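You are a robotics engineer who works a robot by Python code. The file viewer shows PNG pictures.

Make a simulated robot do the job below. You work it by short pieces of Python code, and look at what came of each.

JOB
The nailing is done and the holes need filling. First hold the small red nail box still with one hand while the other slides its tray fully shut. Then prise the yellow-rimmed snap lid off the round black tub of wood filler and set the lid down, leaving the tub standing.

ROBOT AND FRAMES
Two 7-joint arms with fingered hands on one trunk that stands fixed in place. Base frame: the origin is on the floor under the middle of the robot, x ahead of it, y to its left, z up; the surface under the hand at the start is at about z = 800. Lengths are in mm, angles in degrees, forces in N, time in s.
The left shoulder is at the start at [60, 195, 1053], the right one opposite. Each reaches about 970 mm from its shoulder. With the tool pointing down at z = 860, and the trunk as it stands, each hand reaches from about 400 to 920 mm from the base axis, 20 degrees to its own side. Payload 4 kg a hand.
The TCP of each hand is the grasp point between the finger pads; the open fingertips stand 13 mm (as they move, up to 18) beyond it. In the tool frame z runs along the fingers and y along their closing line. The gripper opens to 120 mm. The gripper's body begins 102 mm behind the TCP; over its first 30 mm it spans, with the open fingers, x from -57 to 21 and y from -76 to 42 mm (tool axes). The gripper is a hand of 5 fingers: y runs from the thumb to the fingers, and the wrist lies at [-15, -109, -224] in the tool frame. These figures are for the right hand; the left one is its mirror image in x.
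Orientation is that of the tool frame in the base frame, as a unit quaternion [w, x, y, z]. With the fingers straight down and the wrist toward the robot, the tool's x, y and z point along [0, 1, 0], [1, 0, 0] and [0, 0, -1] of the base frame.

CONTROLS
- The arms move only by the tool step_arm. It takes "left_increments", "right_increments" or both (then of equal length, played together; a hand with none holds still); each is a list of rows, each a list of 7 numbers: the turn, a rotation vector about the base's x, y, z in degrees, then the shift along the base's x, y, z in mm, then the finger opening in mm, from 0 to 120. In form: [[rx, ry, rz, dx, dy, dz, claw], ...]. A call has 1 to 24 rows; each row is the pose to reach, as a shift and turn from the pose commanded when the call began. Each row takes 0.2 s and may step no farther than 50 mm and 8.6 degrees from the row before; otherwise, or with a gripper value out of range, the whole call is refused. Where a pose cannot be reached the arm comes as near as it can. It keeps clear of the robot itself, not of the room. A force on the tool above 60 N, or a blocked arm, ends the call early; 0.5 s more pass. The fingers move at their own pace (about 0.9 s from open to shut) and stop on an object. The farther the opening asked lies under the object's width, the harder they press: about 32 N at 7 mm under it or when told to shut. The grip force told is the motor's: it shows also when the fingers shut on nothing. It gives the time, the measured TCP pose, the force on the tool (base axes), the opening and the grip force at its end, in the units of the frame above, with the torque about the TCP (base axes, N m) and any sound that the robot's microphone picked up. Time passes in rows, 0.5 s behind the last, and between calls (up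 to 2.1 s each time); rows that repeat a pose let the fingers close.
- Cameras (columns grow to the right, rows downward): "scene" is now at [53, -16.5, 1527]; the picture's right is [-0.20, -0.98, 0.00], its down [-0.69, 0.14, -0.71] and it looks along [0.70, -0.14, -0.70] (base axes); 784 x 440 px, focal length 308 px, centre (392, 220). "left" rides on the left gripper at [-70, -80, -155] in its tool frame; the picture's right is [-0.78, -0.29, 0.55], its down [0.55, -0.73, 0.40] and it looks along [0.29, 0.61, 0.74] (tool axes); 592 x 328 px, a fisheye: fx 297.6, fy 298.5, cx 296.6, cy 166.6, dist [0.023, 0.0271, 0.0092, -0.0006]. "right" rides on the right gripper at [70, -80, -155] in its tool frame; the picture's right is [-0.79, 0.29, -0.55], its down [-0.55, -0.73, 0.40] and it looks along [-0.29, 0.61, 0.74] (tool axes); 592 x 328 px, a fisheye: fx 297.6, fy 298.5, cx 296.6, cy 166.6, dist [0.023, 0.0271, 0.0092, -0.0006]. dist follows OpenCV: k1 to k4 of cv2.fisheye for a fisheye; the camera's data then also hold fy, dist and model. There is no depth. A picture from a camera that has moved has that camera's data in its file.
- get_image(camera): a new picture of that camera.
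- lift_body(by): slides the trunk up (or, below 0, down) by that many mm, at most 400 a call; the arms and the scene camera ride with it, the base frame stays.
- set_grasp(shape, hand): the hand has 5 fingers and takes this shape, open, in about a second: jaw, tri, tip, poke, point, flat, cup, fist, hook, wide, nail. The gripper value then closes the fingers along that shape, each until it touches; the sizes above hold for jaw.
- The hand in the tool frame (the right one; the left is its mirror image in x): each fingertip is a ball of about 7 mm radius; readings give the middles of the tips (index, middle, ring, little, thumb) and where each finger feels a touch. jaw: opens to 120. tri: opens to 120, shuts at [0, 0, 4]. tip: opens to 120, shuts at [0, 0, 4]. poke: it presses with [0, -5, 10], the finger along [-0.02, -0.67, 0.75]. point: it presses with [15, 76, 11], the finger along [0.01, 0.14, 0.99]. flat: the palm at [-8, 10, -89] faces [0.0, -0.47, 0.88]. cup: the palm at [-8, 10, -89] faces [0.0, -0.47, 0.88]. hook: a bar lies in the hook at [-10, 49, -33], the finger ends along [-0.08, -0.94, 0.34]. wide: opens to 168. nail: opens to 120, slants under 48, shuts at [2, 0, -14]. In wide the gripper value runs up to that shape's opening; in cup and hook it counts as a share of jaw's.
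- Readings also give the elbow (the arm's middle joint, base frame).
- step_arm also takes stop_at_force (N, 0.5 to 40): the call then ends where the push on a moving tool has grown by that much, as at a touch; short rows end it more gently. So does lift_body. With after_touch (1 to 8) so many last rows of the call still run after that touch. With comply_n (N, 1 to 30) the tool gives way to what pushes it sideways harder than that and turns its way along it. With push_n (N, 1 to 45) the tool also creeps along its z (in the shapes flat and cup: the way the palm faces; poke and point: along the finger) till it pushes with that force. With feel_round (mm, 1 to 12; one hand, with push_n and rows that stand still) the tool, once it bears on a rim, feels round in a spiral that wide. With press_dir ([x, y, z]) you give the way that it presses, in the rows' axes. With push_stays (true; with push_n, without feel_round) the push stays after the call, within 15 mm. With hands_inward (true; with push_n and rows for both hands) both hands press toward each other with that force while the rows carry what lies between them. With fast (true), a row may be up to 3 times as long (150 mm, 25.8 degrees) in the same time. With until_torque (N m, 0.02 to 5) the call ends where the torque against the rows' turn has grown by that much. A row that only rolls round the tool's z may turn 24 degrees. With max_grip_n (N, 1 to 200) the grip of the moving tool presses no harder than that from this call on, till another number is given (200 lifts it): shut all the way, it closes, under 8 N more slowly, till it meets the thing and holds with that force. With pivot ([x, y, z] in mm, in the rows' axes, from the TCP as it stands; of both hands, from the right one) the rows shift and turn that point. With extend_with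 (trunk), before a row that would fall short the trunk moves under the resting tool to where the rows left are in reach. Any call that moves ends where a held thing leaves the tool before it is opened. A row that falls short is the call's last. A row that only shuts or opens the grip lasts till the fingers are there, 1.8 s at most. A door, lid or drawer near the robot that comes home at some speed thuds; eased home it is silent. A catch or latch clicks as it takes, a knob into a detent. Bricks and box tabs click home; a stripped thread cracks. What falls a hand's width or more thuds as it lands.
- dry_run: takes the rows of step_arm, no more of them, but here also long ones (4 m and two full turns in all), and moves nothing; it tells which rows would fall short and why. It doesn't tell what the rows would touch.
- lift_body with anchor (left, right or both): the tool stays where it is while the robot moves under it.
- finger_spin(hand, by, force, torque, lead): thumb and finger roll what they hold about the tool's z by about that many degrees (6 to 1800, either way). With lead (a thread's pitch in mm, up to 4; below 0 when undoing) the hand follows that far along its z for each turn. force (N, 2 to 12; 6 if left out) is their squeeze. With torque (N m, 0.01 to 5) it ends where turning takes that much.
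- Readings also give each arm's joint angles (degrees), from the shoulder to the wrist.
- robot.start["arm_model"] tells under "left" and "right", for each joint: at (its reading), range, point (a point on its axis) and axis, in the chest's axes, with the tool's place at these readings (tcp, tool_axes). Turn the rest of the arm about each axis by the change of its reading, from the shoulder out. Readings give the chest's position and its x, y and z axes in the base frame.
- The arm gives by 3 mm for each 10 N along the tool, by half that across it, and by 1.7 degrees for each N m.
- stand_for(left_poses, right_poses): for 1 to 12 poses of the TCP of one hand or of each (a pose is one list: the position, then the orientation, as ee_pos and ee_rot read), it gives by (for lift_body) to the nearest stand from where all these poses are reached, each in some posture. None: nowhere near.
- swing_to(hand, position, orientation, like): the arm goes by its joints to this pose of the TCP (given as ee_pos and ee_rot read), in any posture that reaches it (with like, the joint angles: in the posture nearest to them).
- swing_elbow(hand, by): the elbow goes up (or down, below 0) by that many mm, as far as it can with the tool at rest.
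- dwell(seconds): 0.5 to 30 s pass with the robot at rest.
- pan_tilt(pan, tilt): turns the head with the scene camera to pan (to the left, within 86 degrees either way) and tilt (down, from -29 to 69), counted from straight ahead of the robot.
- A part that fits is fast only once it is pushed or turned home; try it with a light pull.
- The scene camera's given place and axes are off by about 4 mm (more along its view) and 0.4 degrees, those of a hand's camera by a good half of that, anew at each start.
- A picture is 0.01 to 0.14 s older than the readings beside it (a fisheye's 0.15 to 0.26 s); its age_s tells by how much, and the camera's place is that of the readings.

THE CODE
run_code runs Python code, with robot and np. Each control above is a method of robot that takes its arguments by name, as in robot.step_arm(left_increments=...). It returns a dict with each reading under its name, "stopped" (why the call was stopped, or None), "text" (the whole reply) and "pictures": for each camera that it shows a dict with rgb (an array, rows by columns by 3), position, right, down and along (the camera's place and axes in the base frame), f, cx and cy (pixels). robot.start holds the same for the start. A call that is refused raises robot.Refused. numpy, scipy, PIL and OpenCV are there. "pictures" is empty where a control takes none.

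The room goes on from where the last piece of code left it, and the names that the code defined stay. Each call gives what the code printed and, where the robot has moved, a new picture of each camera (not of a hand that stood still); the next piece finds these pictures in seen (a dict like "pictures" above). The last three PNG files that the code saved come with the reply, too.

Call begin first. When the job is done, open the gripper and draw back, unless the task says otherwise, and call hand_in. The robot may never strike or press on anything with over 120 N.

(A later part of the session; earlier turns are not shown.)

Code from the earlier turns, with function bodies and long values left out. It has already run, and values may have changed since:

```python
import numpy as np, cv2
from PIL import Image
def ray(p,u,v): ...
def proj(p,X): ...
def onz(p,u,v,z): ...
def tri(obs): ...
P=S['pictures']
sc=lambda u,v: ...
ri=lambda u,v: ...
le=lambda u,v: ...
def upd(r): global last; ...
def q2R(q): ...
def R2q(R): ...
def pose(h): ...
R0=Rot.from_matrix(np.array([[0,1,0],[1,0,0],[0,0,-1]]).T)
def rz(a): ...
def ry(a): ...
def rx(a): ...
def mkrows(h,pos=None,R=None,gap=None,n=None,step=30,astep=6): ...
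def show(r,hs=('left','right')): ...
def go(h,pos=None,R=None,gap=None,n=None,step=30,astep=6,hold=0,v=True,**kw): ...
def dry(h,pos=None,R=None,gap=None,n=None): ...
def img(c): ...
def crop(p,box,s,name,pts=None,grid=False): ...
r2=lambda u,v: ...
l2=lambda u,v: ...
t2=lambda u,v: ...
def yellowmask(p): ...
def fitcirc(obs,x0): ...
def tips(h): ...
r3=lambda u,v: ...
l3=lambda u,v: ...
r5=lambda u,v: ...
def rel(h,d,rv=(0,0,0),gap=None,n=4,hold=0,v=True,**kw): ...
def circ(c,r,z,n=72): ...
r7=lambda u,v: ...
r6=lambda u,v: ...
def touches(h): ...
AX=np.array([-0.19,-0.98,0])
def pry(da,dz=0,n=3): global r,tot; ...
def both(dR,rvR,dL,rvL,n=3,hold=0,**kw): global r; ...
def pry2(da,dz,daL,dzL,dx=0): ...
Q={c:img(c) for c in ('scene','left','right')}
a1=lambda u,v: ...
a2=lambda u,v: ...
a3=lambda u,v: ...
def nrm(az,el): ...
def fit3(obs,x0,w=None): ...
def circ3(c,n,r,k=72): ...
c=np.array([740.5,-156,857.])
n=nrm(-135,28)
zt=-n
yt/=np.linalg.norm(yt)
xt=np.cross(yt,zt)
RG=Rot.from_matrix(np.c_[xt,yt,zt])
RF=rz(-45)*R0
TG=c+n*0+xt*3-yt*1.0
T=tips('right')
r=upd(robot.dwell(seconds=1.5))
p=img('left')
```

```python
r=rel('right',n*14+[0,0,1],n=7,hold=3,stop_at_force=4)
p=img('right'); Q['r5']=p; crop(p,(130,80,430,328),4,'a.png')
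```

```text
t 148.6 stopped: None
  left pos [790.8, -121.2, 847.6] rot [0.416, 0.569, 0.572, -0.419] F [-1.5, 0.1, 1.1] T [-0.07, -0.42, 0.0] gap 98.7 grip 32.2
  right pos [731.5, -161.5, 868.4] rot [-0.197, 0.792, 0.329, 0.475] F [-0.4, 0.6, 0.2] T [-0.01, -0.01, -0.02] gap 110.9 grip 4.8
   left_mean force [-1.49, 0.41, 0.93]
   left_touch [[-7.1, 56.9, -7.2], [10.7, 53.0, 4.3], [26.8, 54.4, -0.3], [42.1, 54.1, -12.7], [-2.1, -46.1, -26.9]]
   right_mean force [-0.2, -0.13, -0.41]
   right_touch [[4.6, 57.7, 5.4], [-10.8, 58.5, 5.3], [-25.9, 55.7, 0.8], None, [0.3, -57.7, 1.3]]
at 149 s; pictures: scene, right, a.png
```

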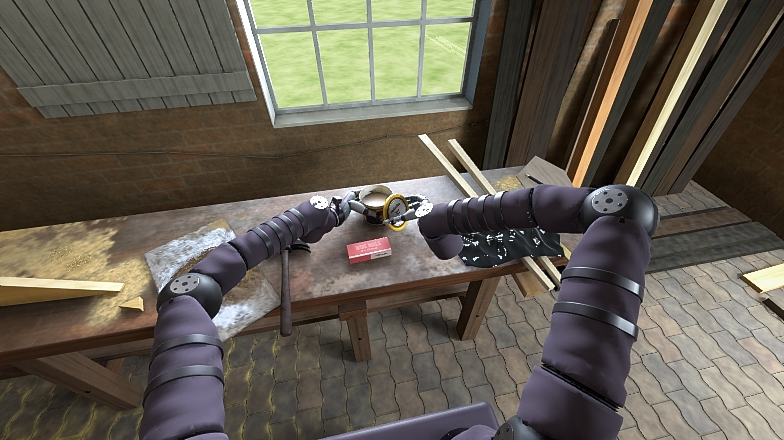

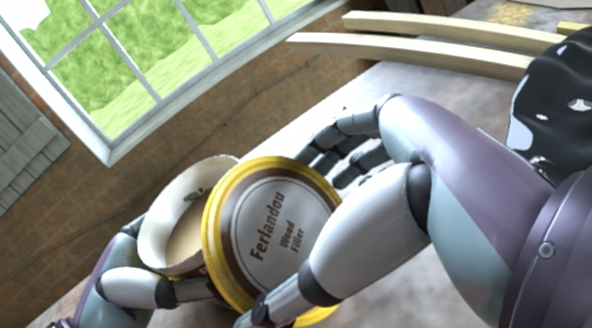

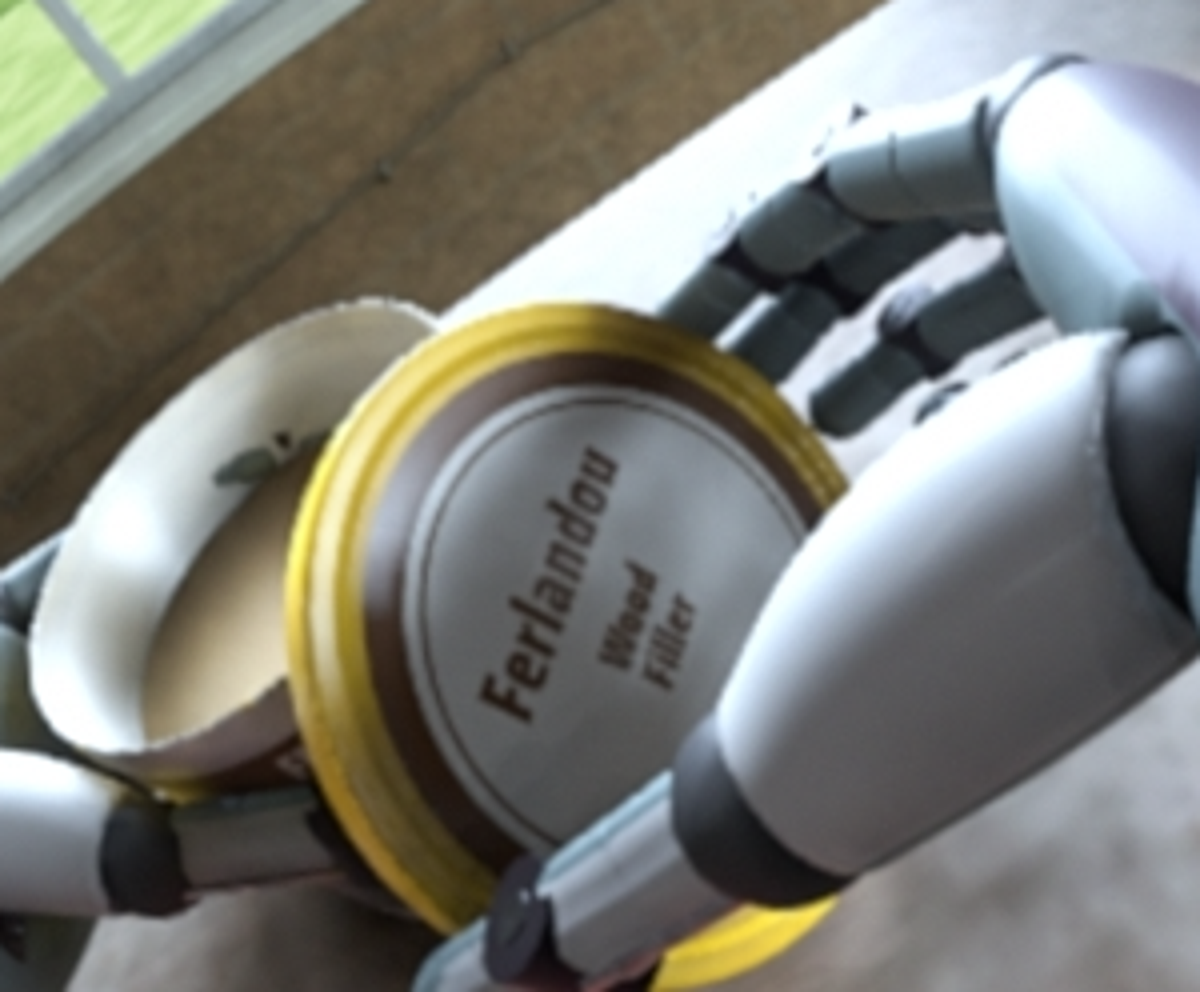

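```python
p0,r0=pose('right'); rows=[]; N=20
dst=np.array([745,-240.])
for i in range(1,N+1):
    s=i/N; st=min(1,s*1.8); st=st*st*(3-2*st)*0.5+0.5*st; sr=max(0,(s-0.1)/0.9)
    el=np.radians(28+62*sr)
    z=801+9+60*np.cos(el)+12*np.sin(el)
    xy=p0[:2]+(dst-p0[:2])*st
    rv=(RF*r0.inv()).as_rotvec(degrees=True)*sr
    rows.append([*map(float,rv),float(xy[0]-p0[0]),float(xy[1]-p0[1]),float(z-p0[2]),100.])
print(robot.dry_run(right_increments=rows)['text'])
r=upd(robot.step_arm(right_increments=rows+[rows[-1]]*2)); show(r)
p=img('right'); Q['r6']=p; crop(p,(130,80,430,328),4,'a.png')
```

```text
every row is in reach
right fingertips at the last pose, as now bent (base frame): [[794.0, -281.0, 818.0], [784.0, -293.0, 818.0], [769.0, -305.0, 823.0], [757.0, -314.0, 838.0], [701.0, -195.0, 820.0]]
t 153.2 stopped: None
  left pos [790.9, -121.1, 847.5] rot [0.416, 0.569, 0.573, -0.418] F [-1.0, -0.3, -0.4] T [-0.05, -0.43, 0.01] gap 98.7 grip 31.8
  right pos [746.9, -240.2, 824.1] rot [-0.001, 0.924, 0.382, 0.002] F [-1.1, -0.1, 0.1] T [-0.03, -0.03, 0.01] gap 107.9 grip 5.3
   left_mean force [-1.21, 0.05, 0.38]
   left_touch [[-6.6, 56.5, -7.6], [11.3, 54.4, 3.6], [27.5, 54.9, 0.2], [42.2, 54.2, -13.1], [-1.9, -45.7, -27.1]]
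   right_mean force [-0.26, -0.22, 0.21]
   right_touch [[4.3, 58.4, 4.7], [-10.5, 58.8, 4.6], [-25.2, 55.5, 1.1], None, [-0.2, -57.2, -0.7]]
at 153 s; pictures: scene, right, a.png
```

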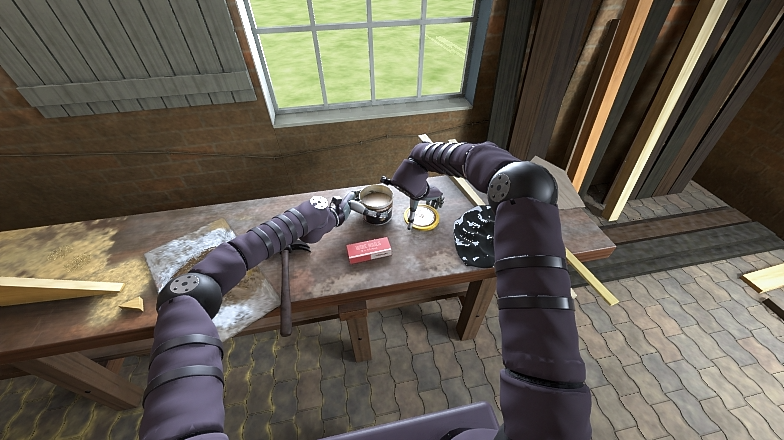

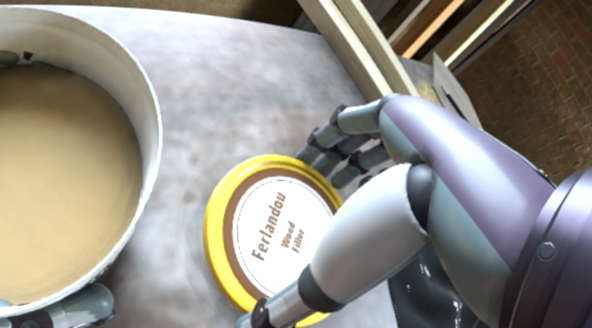

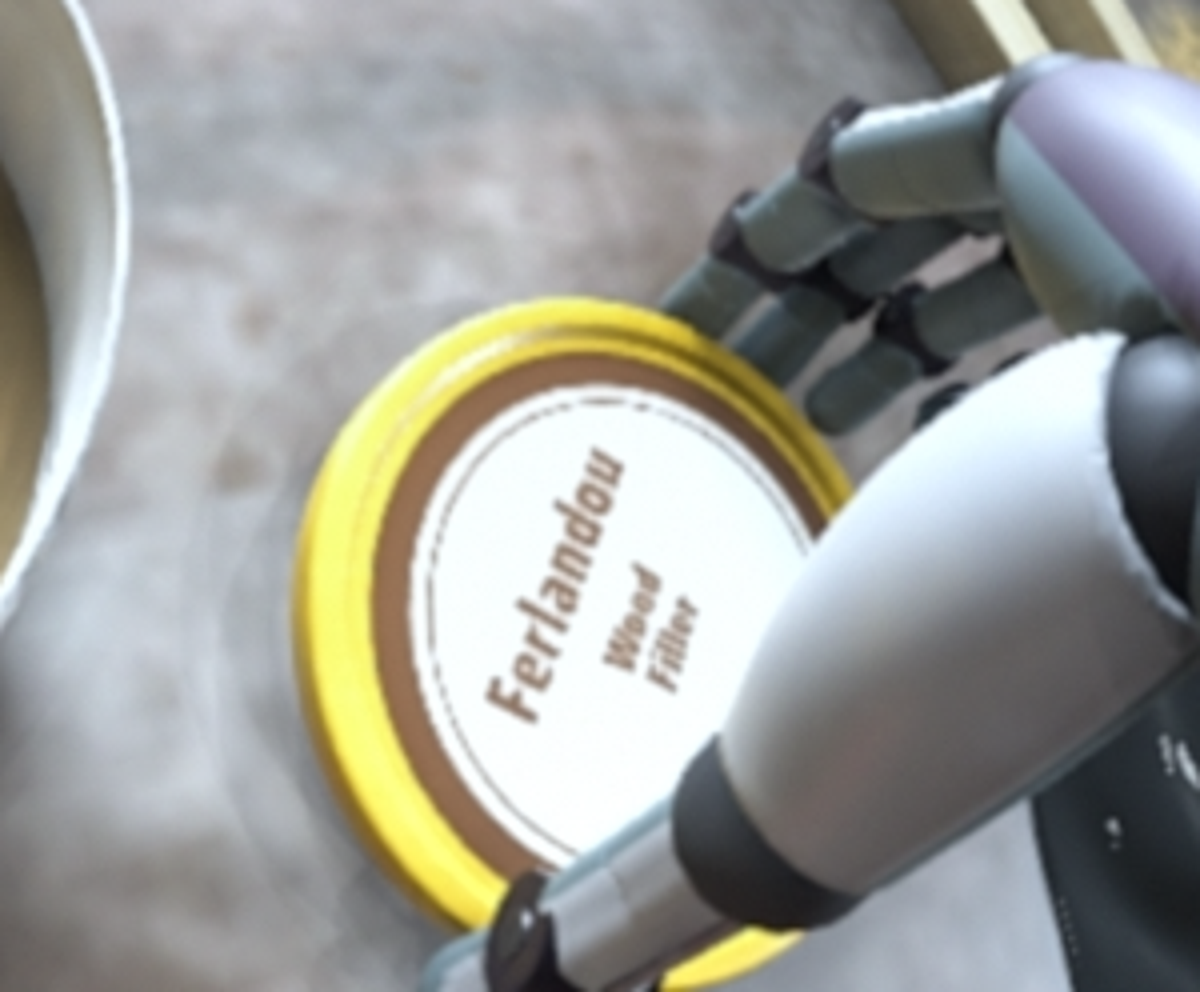

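```python
r=rel('right',[0,0,-14],n=14,stop_at_force=2)
print(tips('right'))
```

```text
t 156.3 stopped: stopped in row 13 (right hand): the force on the tool changed by as much as was asked; the commanded pose now lies on the row's line, as far along as the tool got
  left pos [790.6, -121.1, 847.3] rot [0.418, 0.571, 0.571, -0.415] F [-1.6, 0.2, -0.3] T [-0.01, -0.35, 0.0] gap 98.7 grip 31.5
  right pos [745.3, -240.2, 811.7] rot [0.0, 0.924, 0.383, 0.003] F [0.9, 0.6, 1.1] T [-0.06, -0.05, 0.0] gap 108.0 grip 5.6
   left_touch [[-7.1, 56.4, -6.8], [11.6, 54.0, 3.2], [28.2, 55.4, 0.0], [41.8, 54.6, -13.3], [-2.3, -45.9, -26.4]]
   right_touch [[3.8, 57.8, 4.2], [-10.4, 60.7, 7.2], [-25.3, 55.8, 1.0], None, [-0.2, -57.8, 0.5]]
[[ 794.2 -280.5  807.9]
 [ 782.7 -292.5  808. ]
 [ 770.4 -303.4  811.2]
 [ 757.2 -313.1  826.8]
 [ 701.1 -195.9  809. ]]
at 156 s; pictures: scene, right
```

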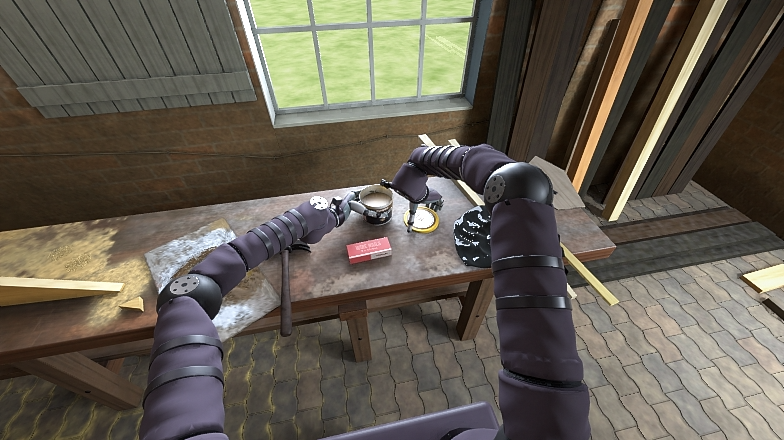

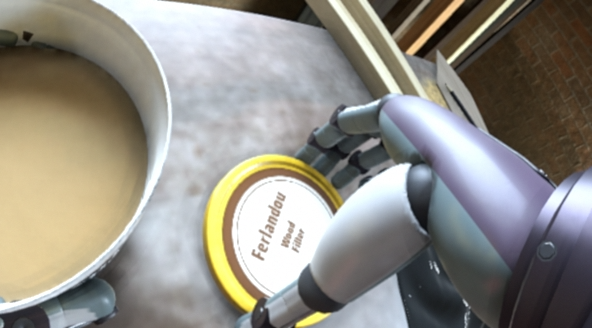

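```python
r=rel('right',[0,0,0],gap=135,n=6,v=False)
r=rel('right',[0,0,40],n=5,v=False)
r=go('right',[700,-290,1000],rz(-15)*R0,135,step=25)
r=rel('left',[0,0,0],AX*1.0,n=3,max_grip_n=10,v=False); show(r,('left',))
r=rel('left',[0,0,0],gap=108,n=4,v=False); show(r,('left',))
r=rel('left',[0,0,0],gap=142,n=6,v=False); show(r,('left',)); print(tips('left'))
p=img('right'); crop(p,(30,30,330,300),4,'a.png')
```

```text
t 162.2 stopped: None
  right pos [699.5, -289.8, 998.7] rot [0.0, 0.795, 0.607, -0.001] F [-0.3, -0.8, -0.1] T [0.01, -0.01, -0.04] gap 135.2 grip 0.1
   left_touch [[-6.9, 57.2, -7.2], [10.5, 53.7, 4.2], [26.5, 54.8, 0.1], [42.2, 54.1, -13.2], [-1.0, -45.9, -27.6]]
t 163.3 stopped: None
  left pos [791.1, -120.9, 847.1] rot [0.421, 0.572, 0.569, -0.415] F [0.0, 0.3, -0.9] T [-0.04, 0.04, -0.04] gap 101.9 grip 10.7
   left_touch [[-8.7, 56.7, -30.2], [10.8, 53.7, 3.7], [27.0, 54.4, 0.6], [42.2, 53.3, -13.0], [-1.7, -44.9, -28.6]]
t 165.2 stopped: None
  left pos [790.7, -121.1, 847.0] rot [0.423, 0.572, 0.569, -0.413] F [-2.3, 1.4, -1.5] T [0.0, -0.04, 0.02] gap 109.6 grip 0.0
   left_mean force [-1.01, 1.28, -0.1]
   left_touch [[-9.3, 59.1, -29.4], [11.3, 55.7, 2.2], [27.8, 55.8, 1.2], None, [-3.3, -41.0, -31.5]]
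   right_mean force [0.07, -0.06, 0.19]
t 166.9 stopped: None
  left pos [791.1, -121.4, 847.1] rot [0.423, 0.573, 0.568, -0.413] F [-0.5, -0.9, 0.5] T [-0.03, -0.02, -0.02] gap 141.3 grip 0.0
   left_mean force [-0.23, 0.11, -0.01]
   right_mean force [0.06, 0.17, -0.18]
[[ 869.2 -121.2  854.9]
 [ 868.9 -115.2  838.6]
 [ 870.6 -107.2  824.7]
 [ 870.5  -84.5  812.5]
 [ 713.4 -117.1  847.5]]
at 167 s; pictures: scene, right, left, a.png
```

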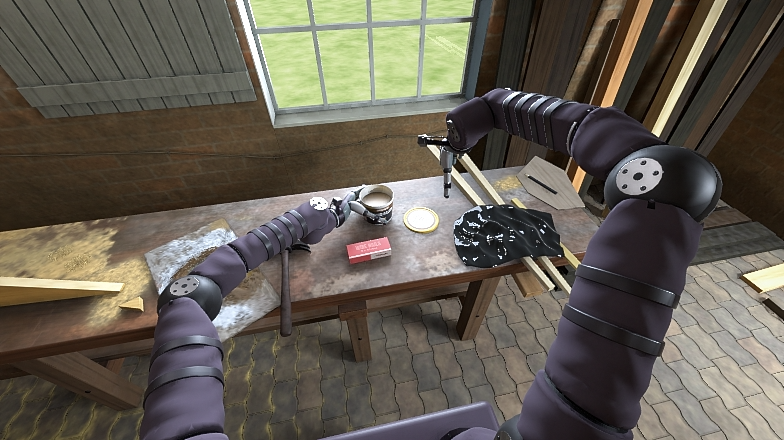

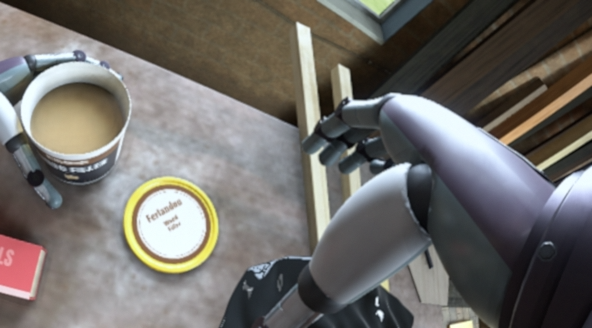

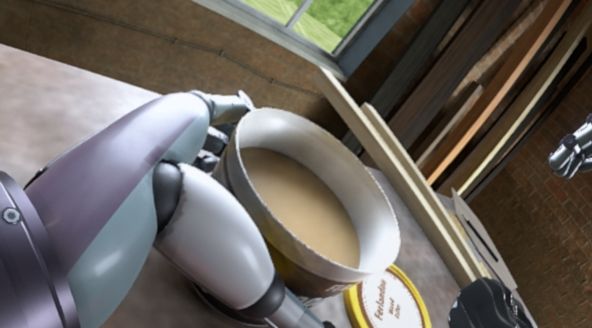

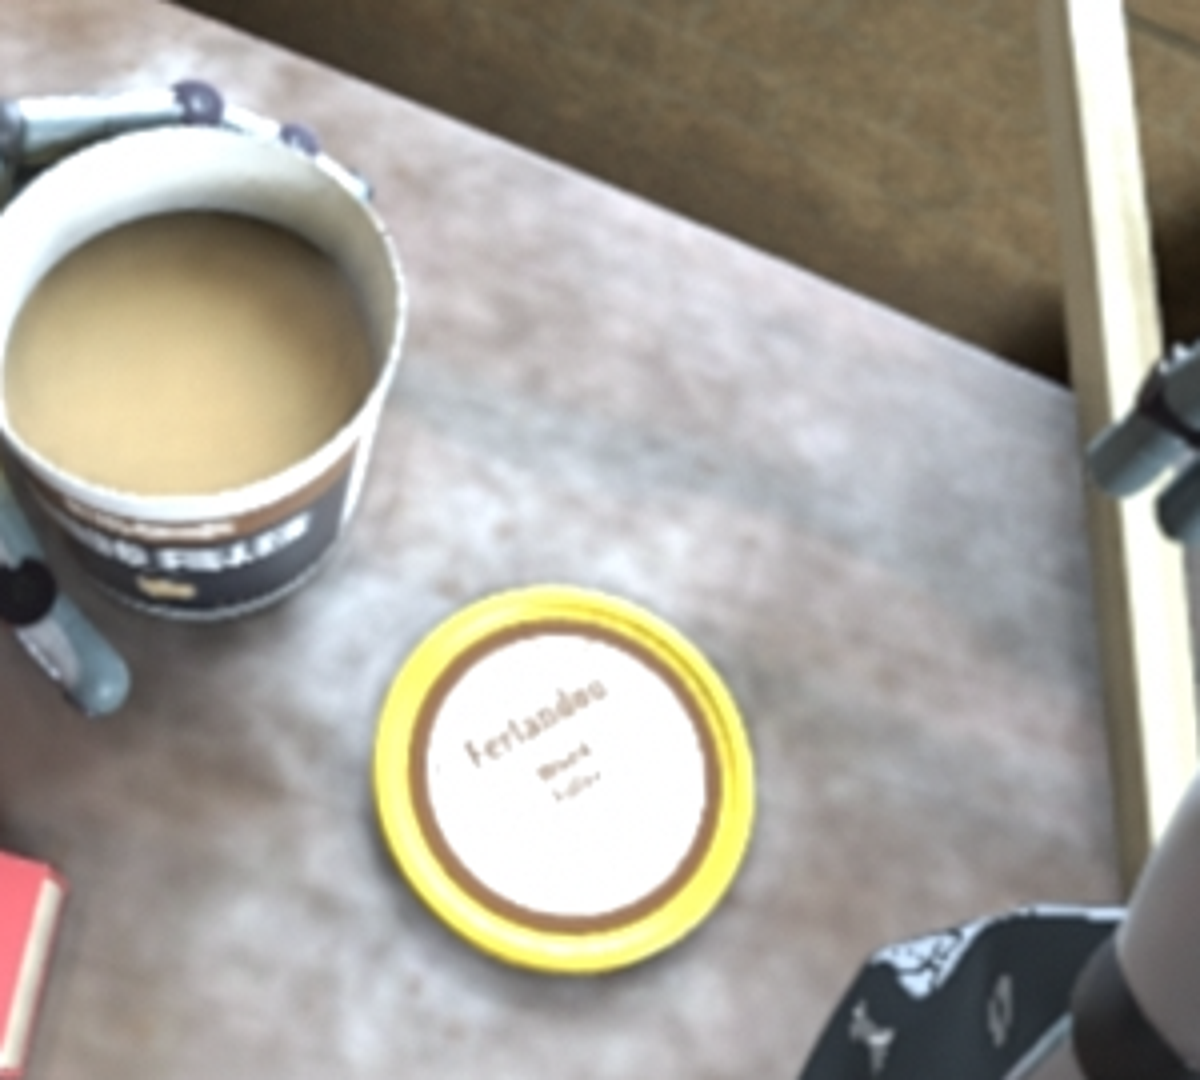

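```python
r=rel('left',[4,85,18],n=10,stop_at_force=3,v=False); show(r,('left',))
r=go('left',[770,60,960],None,142,step=20)
r=go('left',[600,170,1060],R0,142,n=20)
r=go('right',[640,-230,1040],R0,135,step=25,hold=3)
F={k:img(k) for k in ('scene','left','right')}
box=np.array([[663.8,7.9,827],[611.9,3.7,827],[672.7,-115.7,827],[622,-120.2,827]])
crop(F['right'],(0,30,280,280),4,'a.png',pts=np.r_[box,circ([797,-106],46.5,801)])
crop(F['left'],(330,0,592,260),4,'b.png',pts=np.r_[box,circ([797,-106],46.5,801)])
A=np.asarray(P['scene']['rgb'])[170:370,130:630];B=np.asarray(F['scene']['rgb'])[170:370,130:630]
Image.fromarray(np.vstack([A,B]).astype(np.uint8)).resize((1250,1000),Image.BICUBIC).save('c.png')
```

```text
t 171.0 stopped: None
  left pos [794.3, -36.8, 866.9] rot [0.423, 0.573, 0.568, -0.413] F [0.3, -0.3, 0.2] T [-0.02, 0.01, 0.03] gap 141.3 grip 0.2
t 172.9 stopped: None
  left pos [771.6, 60.5, 958.0] rot [0.423, 0.573, 0.568, -0.413] F [-0.2, -0.1, 0.8] T [-0.01, 0.0, 0.0] gap 141.3 grip 0.0
t 177.4 stopped: None
  left pos [599.6, 168.8, 1061.0] rot [0.0, 0.705, 0.709, -0.003] F [0.6, 0.2, 0.8] T [0.0, -0.01, 0.0] gap 141.3 grip 0.1
t 178.9 stopped: None
  right pos [643.0, -232.1, 1039.9] rot [0.0, 0.703, 0.711, 0.001] F [-0.4, -0.4, 0.3] T [0.01, 0.0, 0.01] gap 135.2 grip 0.0
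   left_mean force [0.19, -0.25, 0.11]
   right_mean force [-0.47, 0.45, 0.37]
at 179 s; pictures: scene, right, left, a.png, b.png, c.png
```

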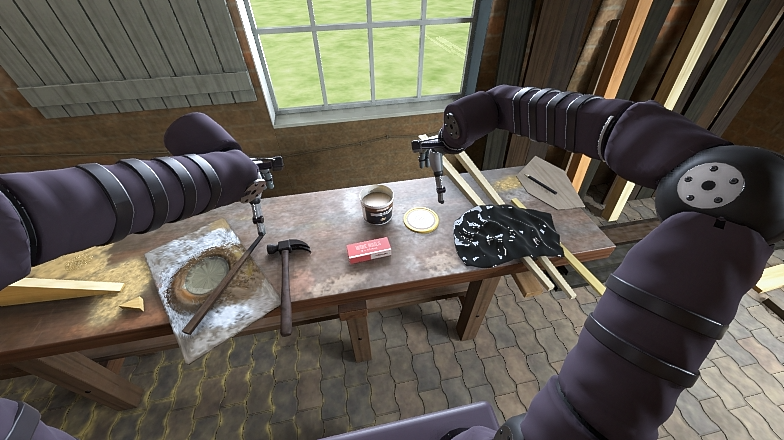

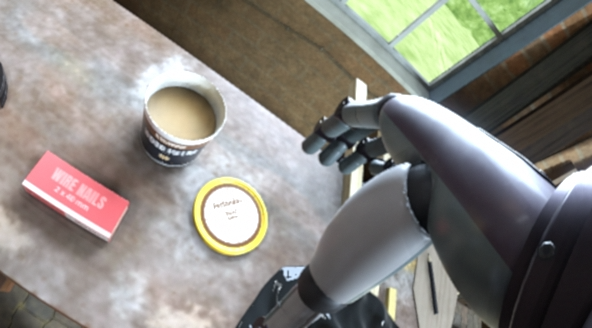

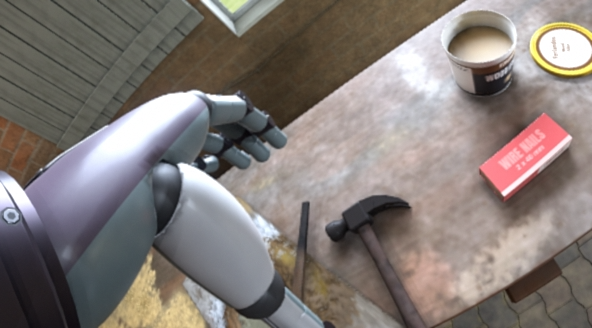

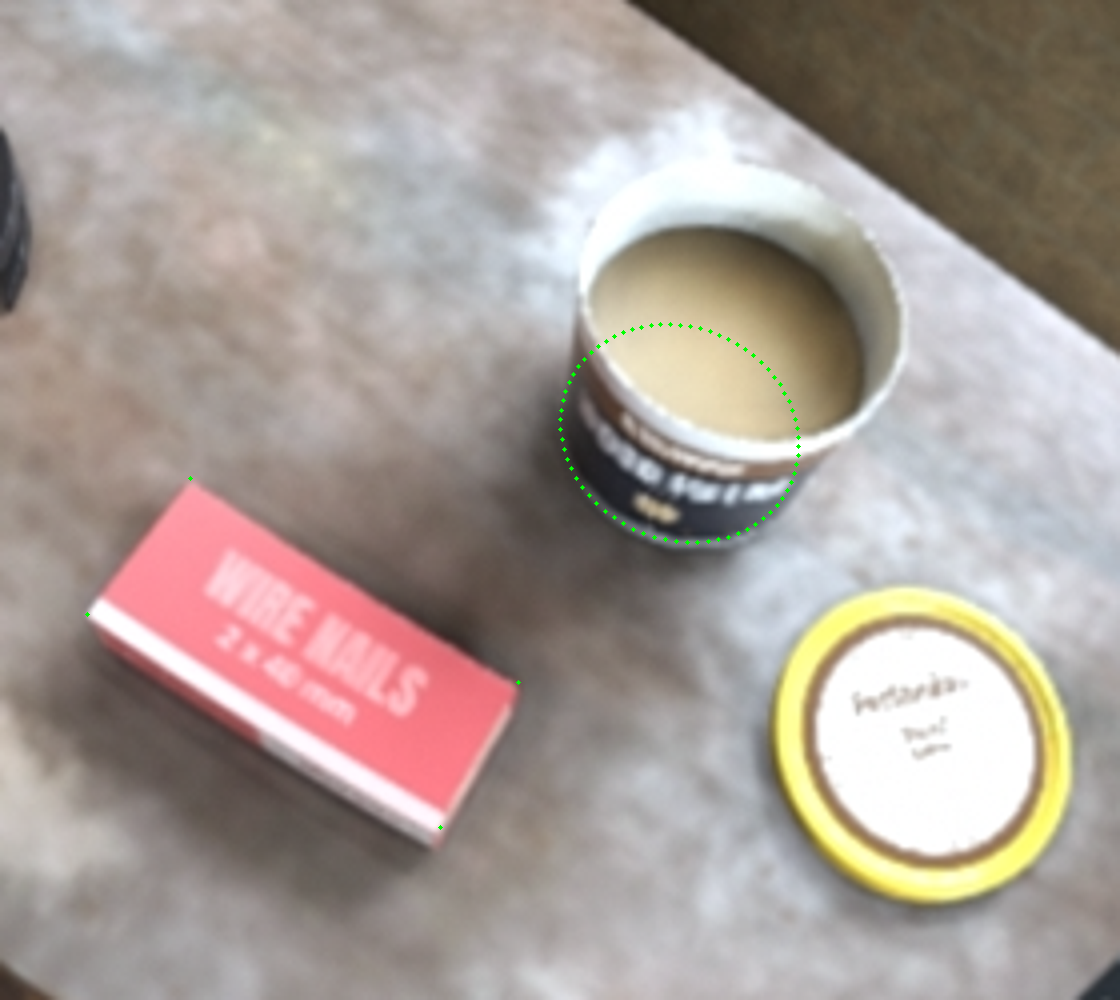

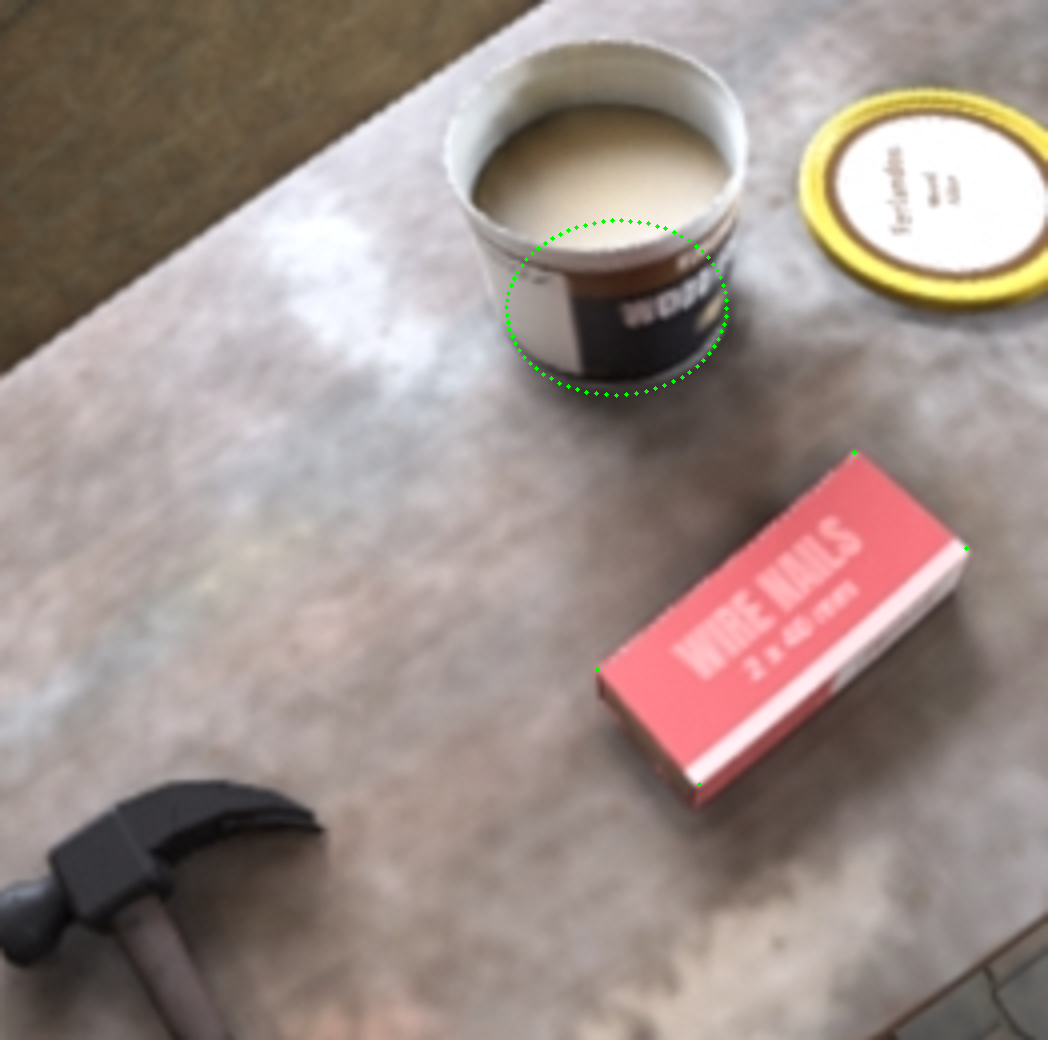

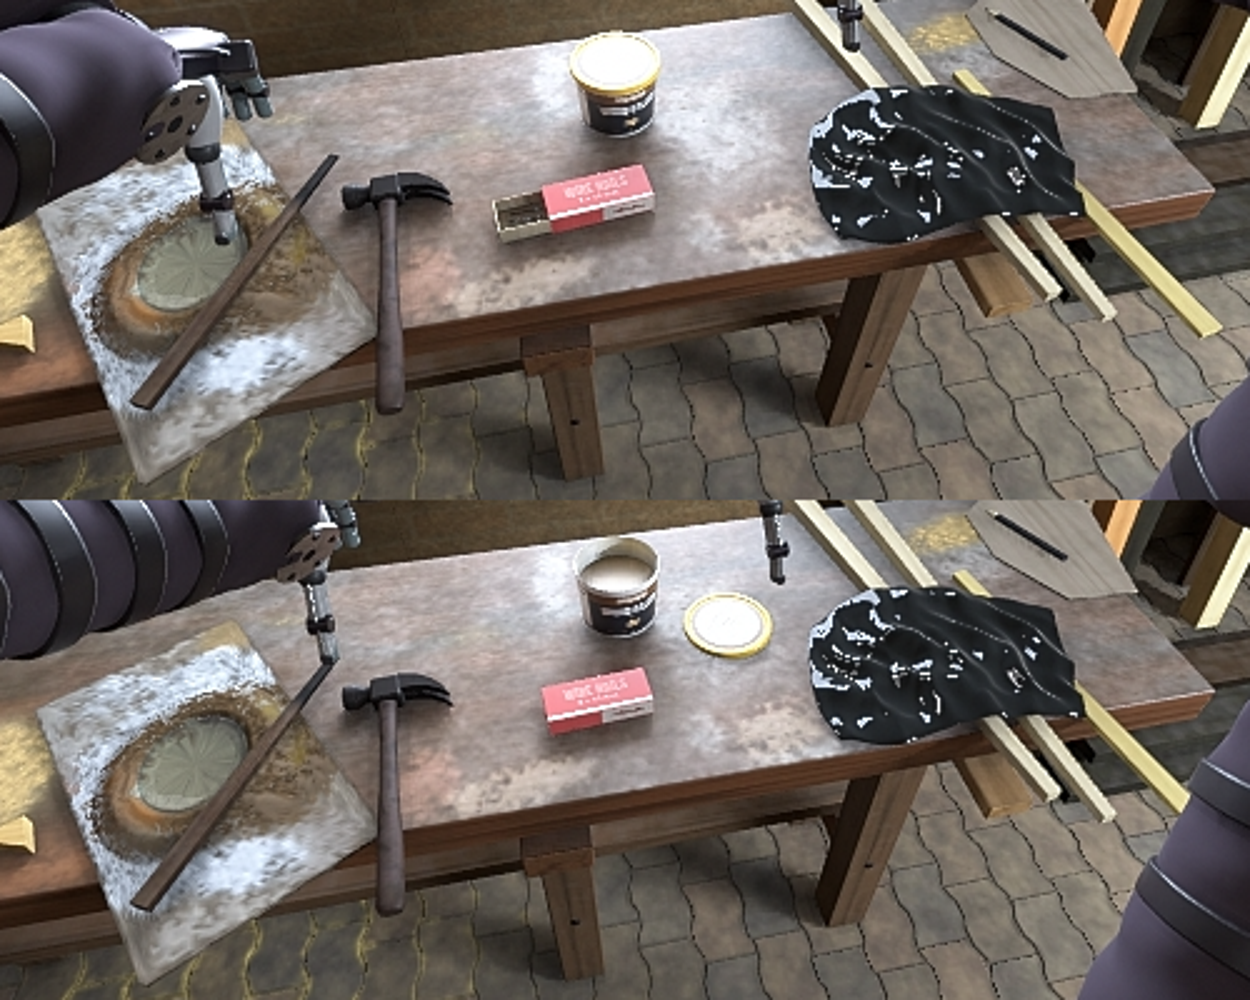

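Request:
hand_in()

```text
Handed in.
```

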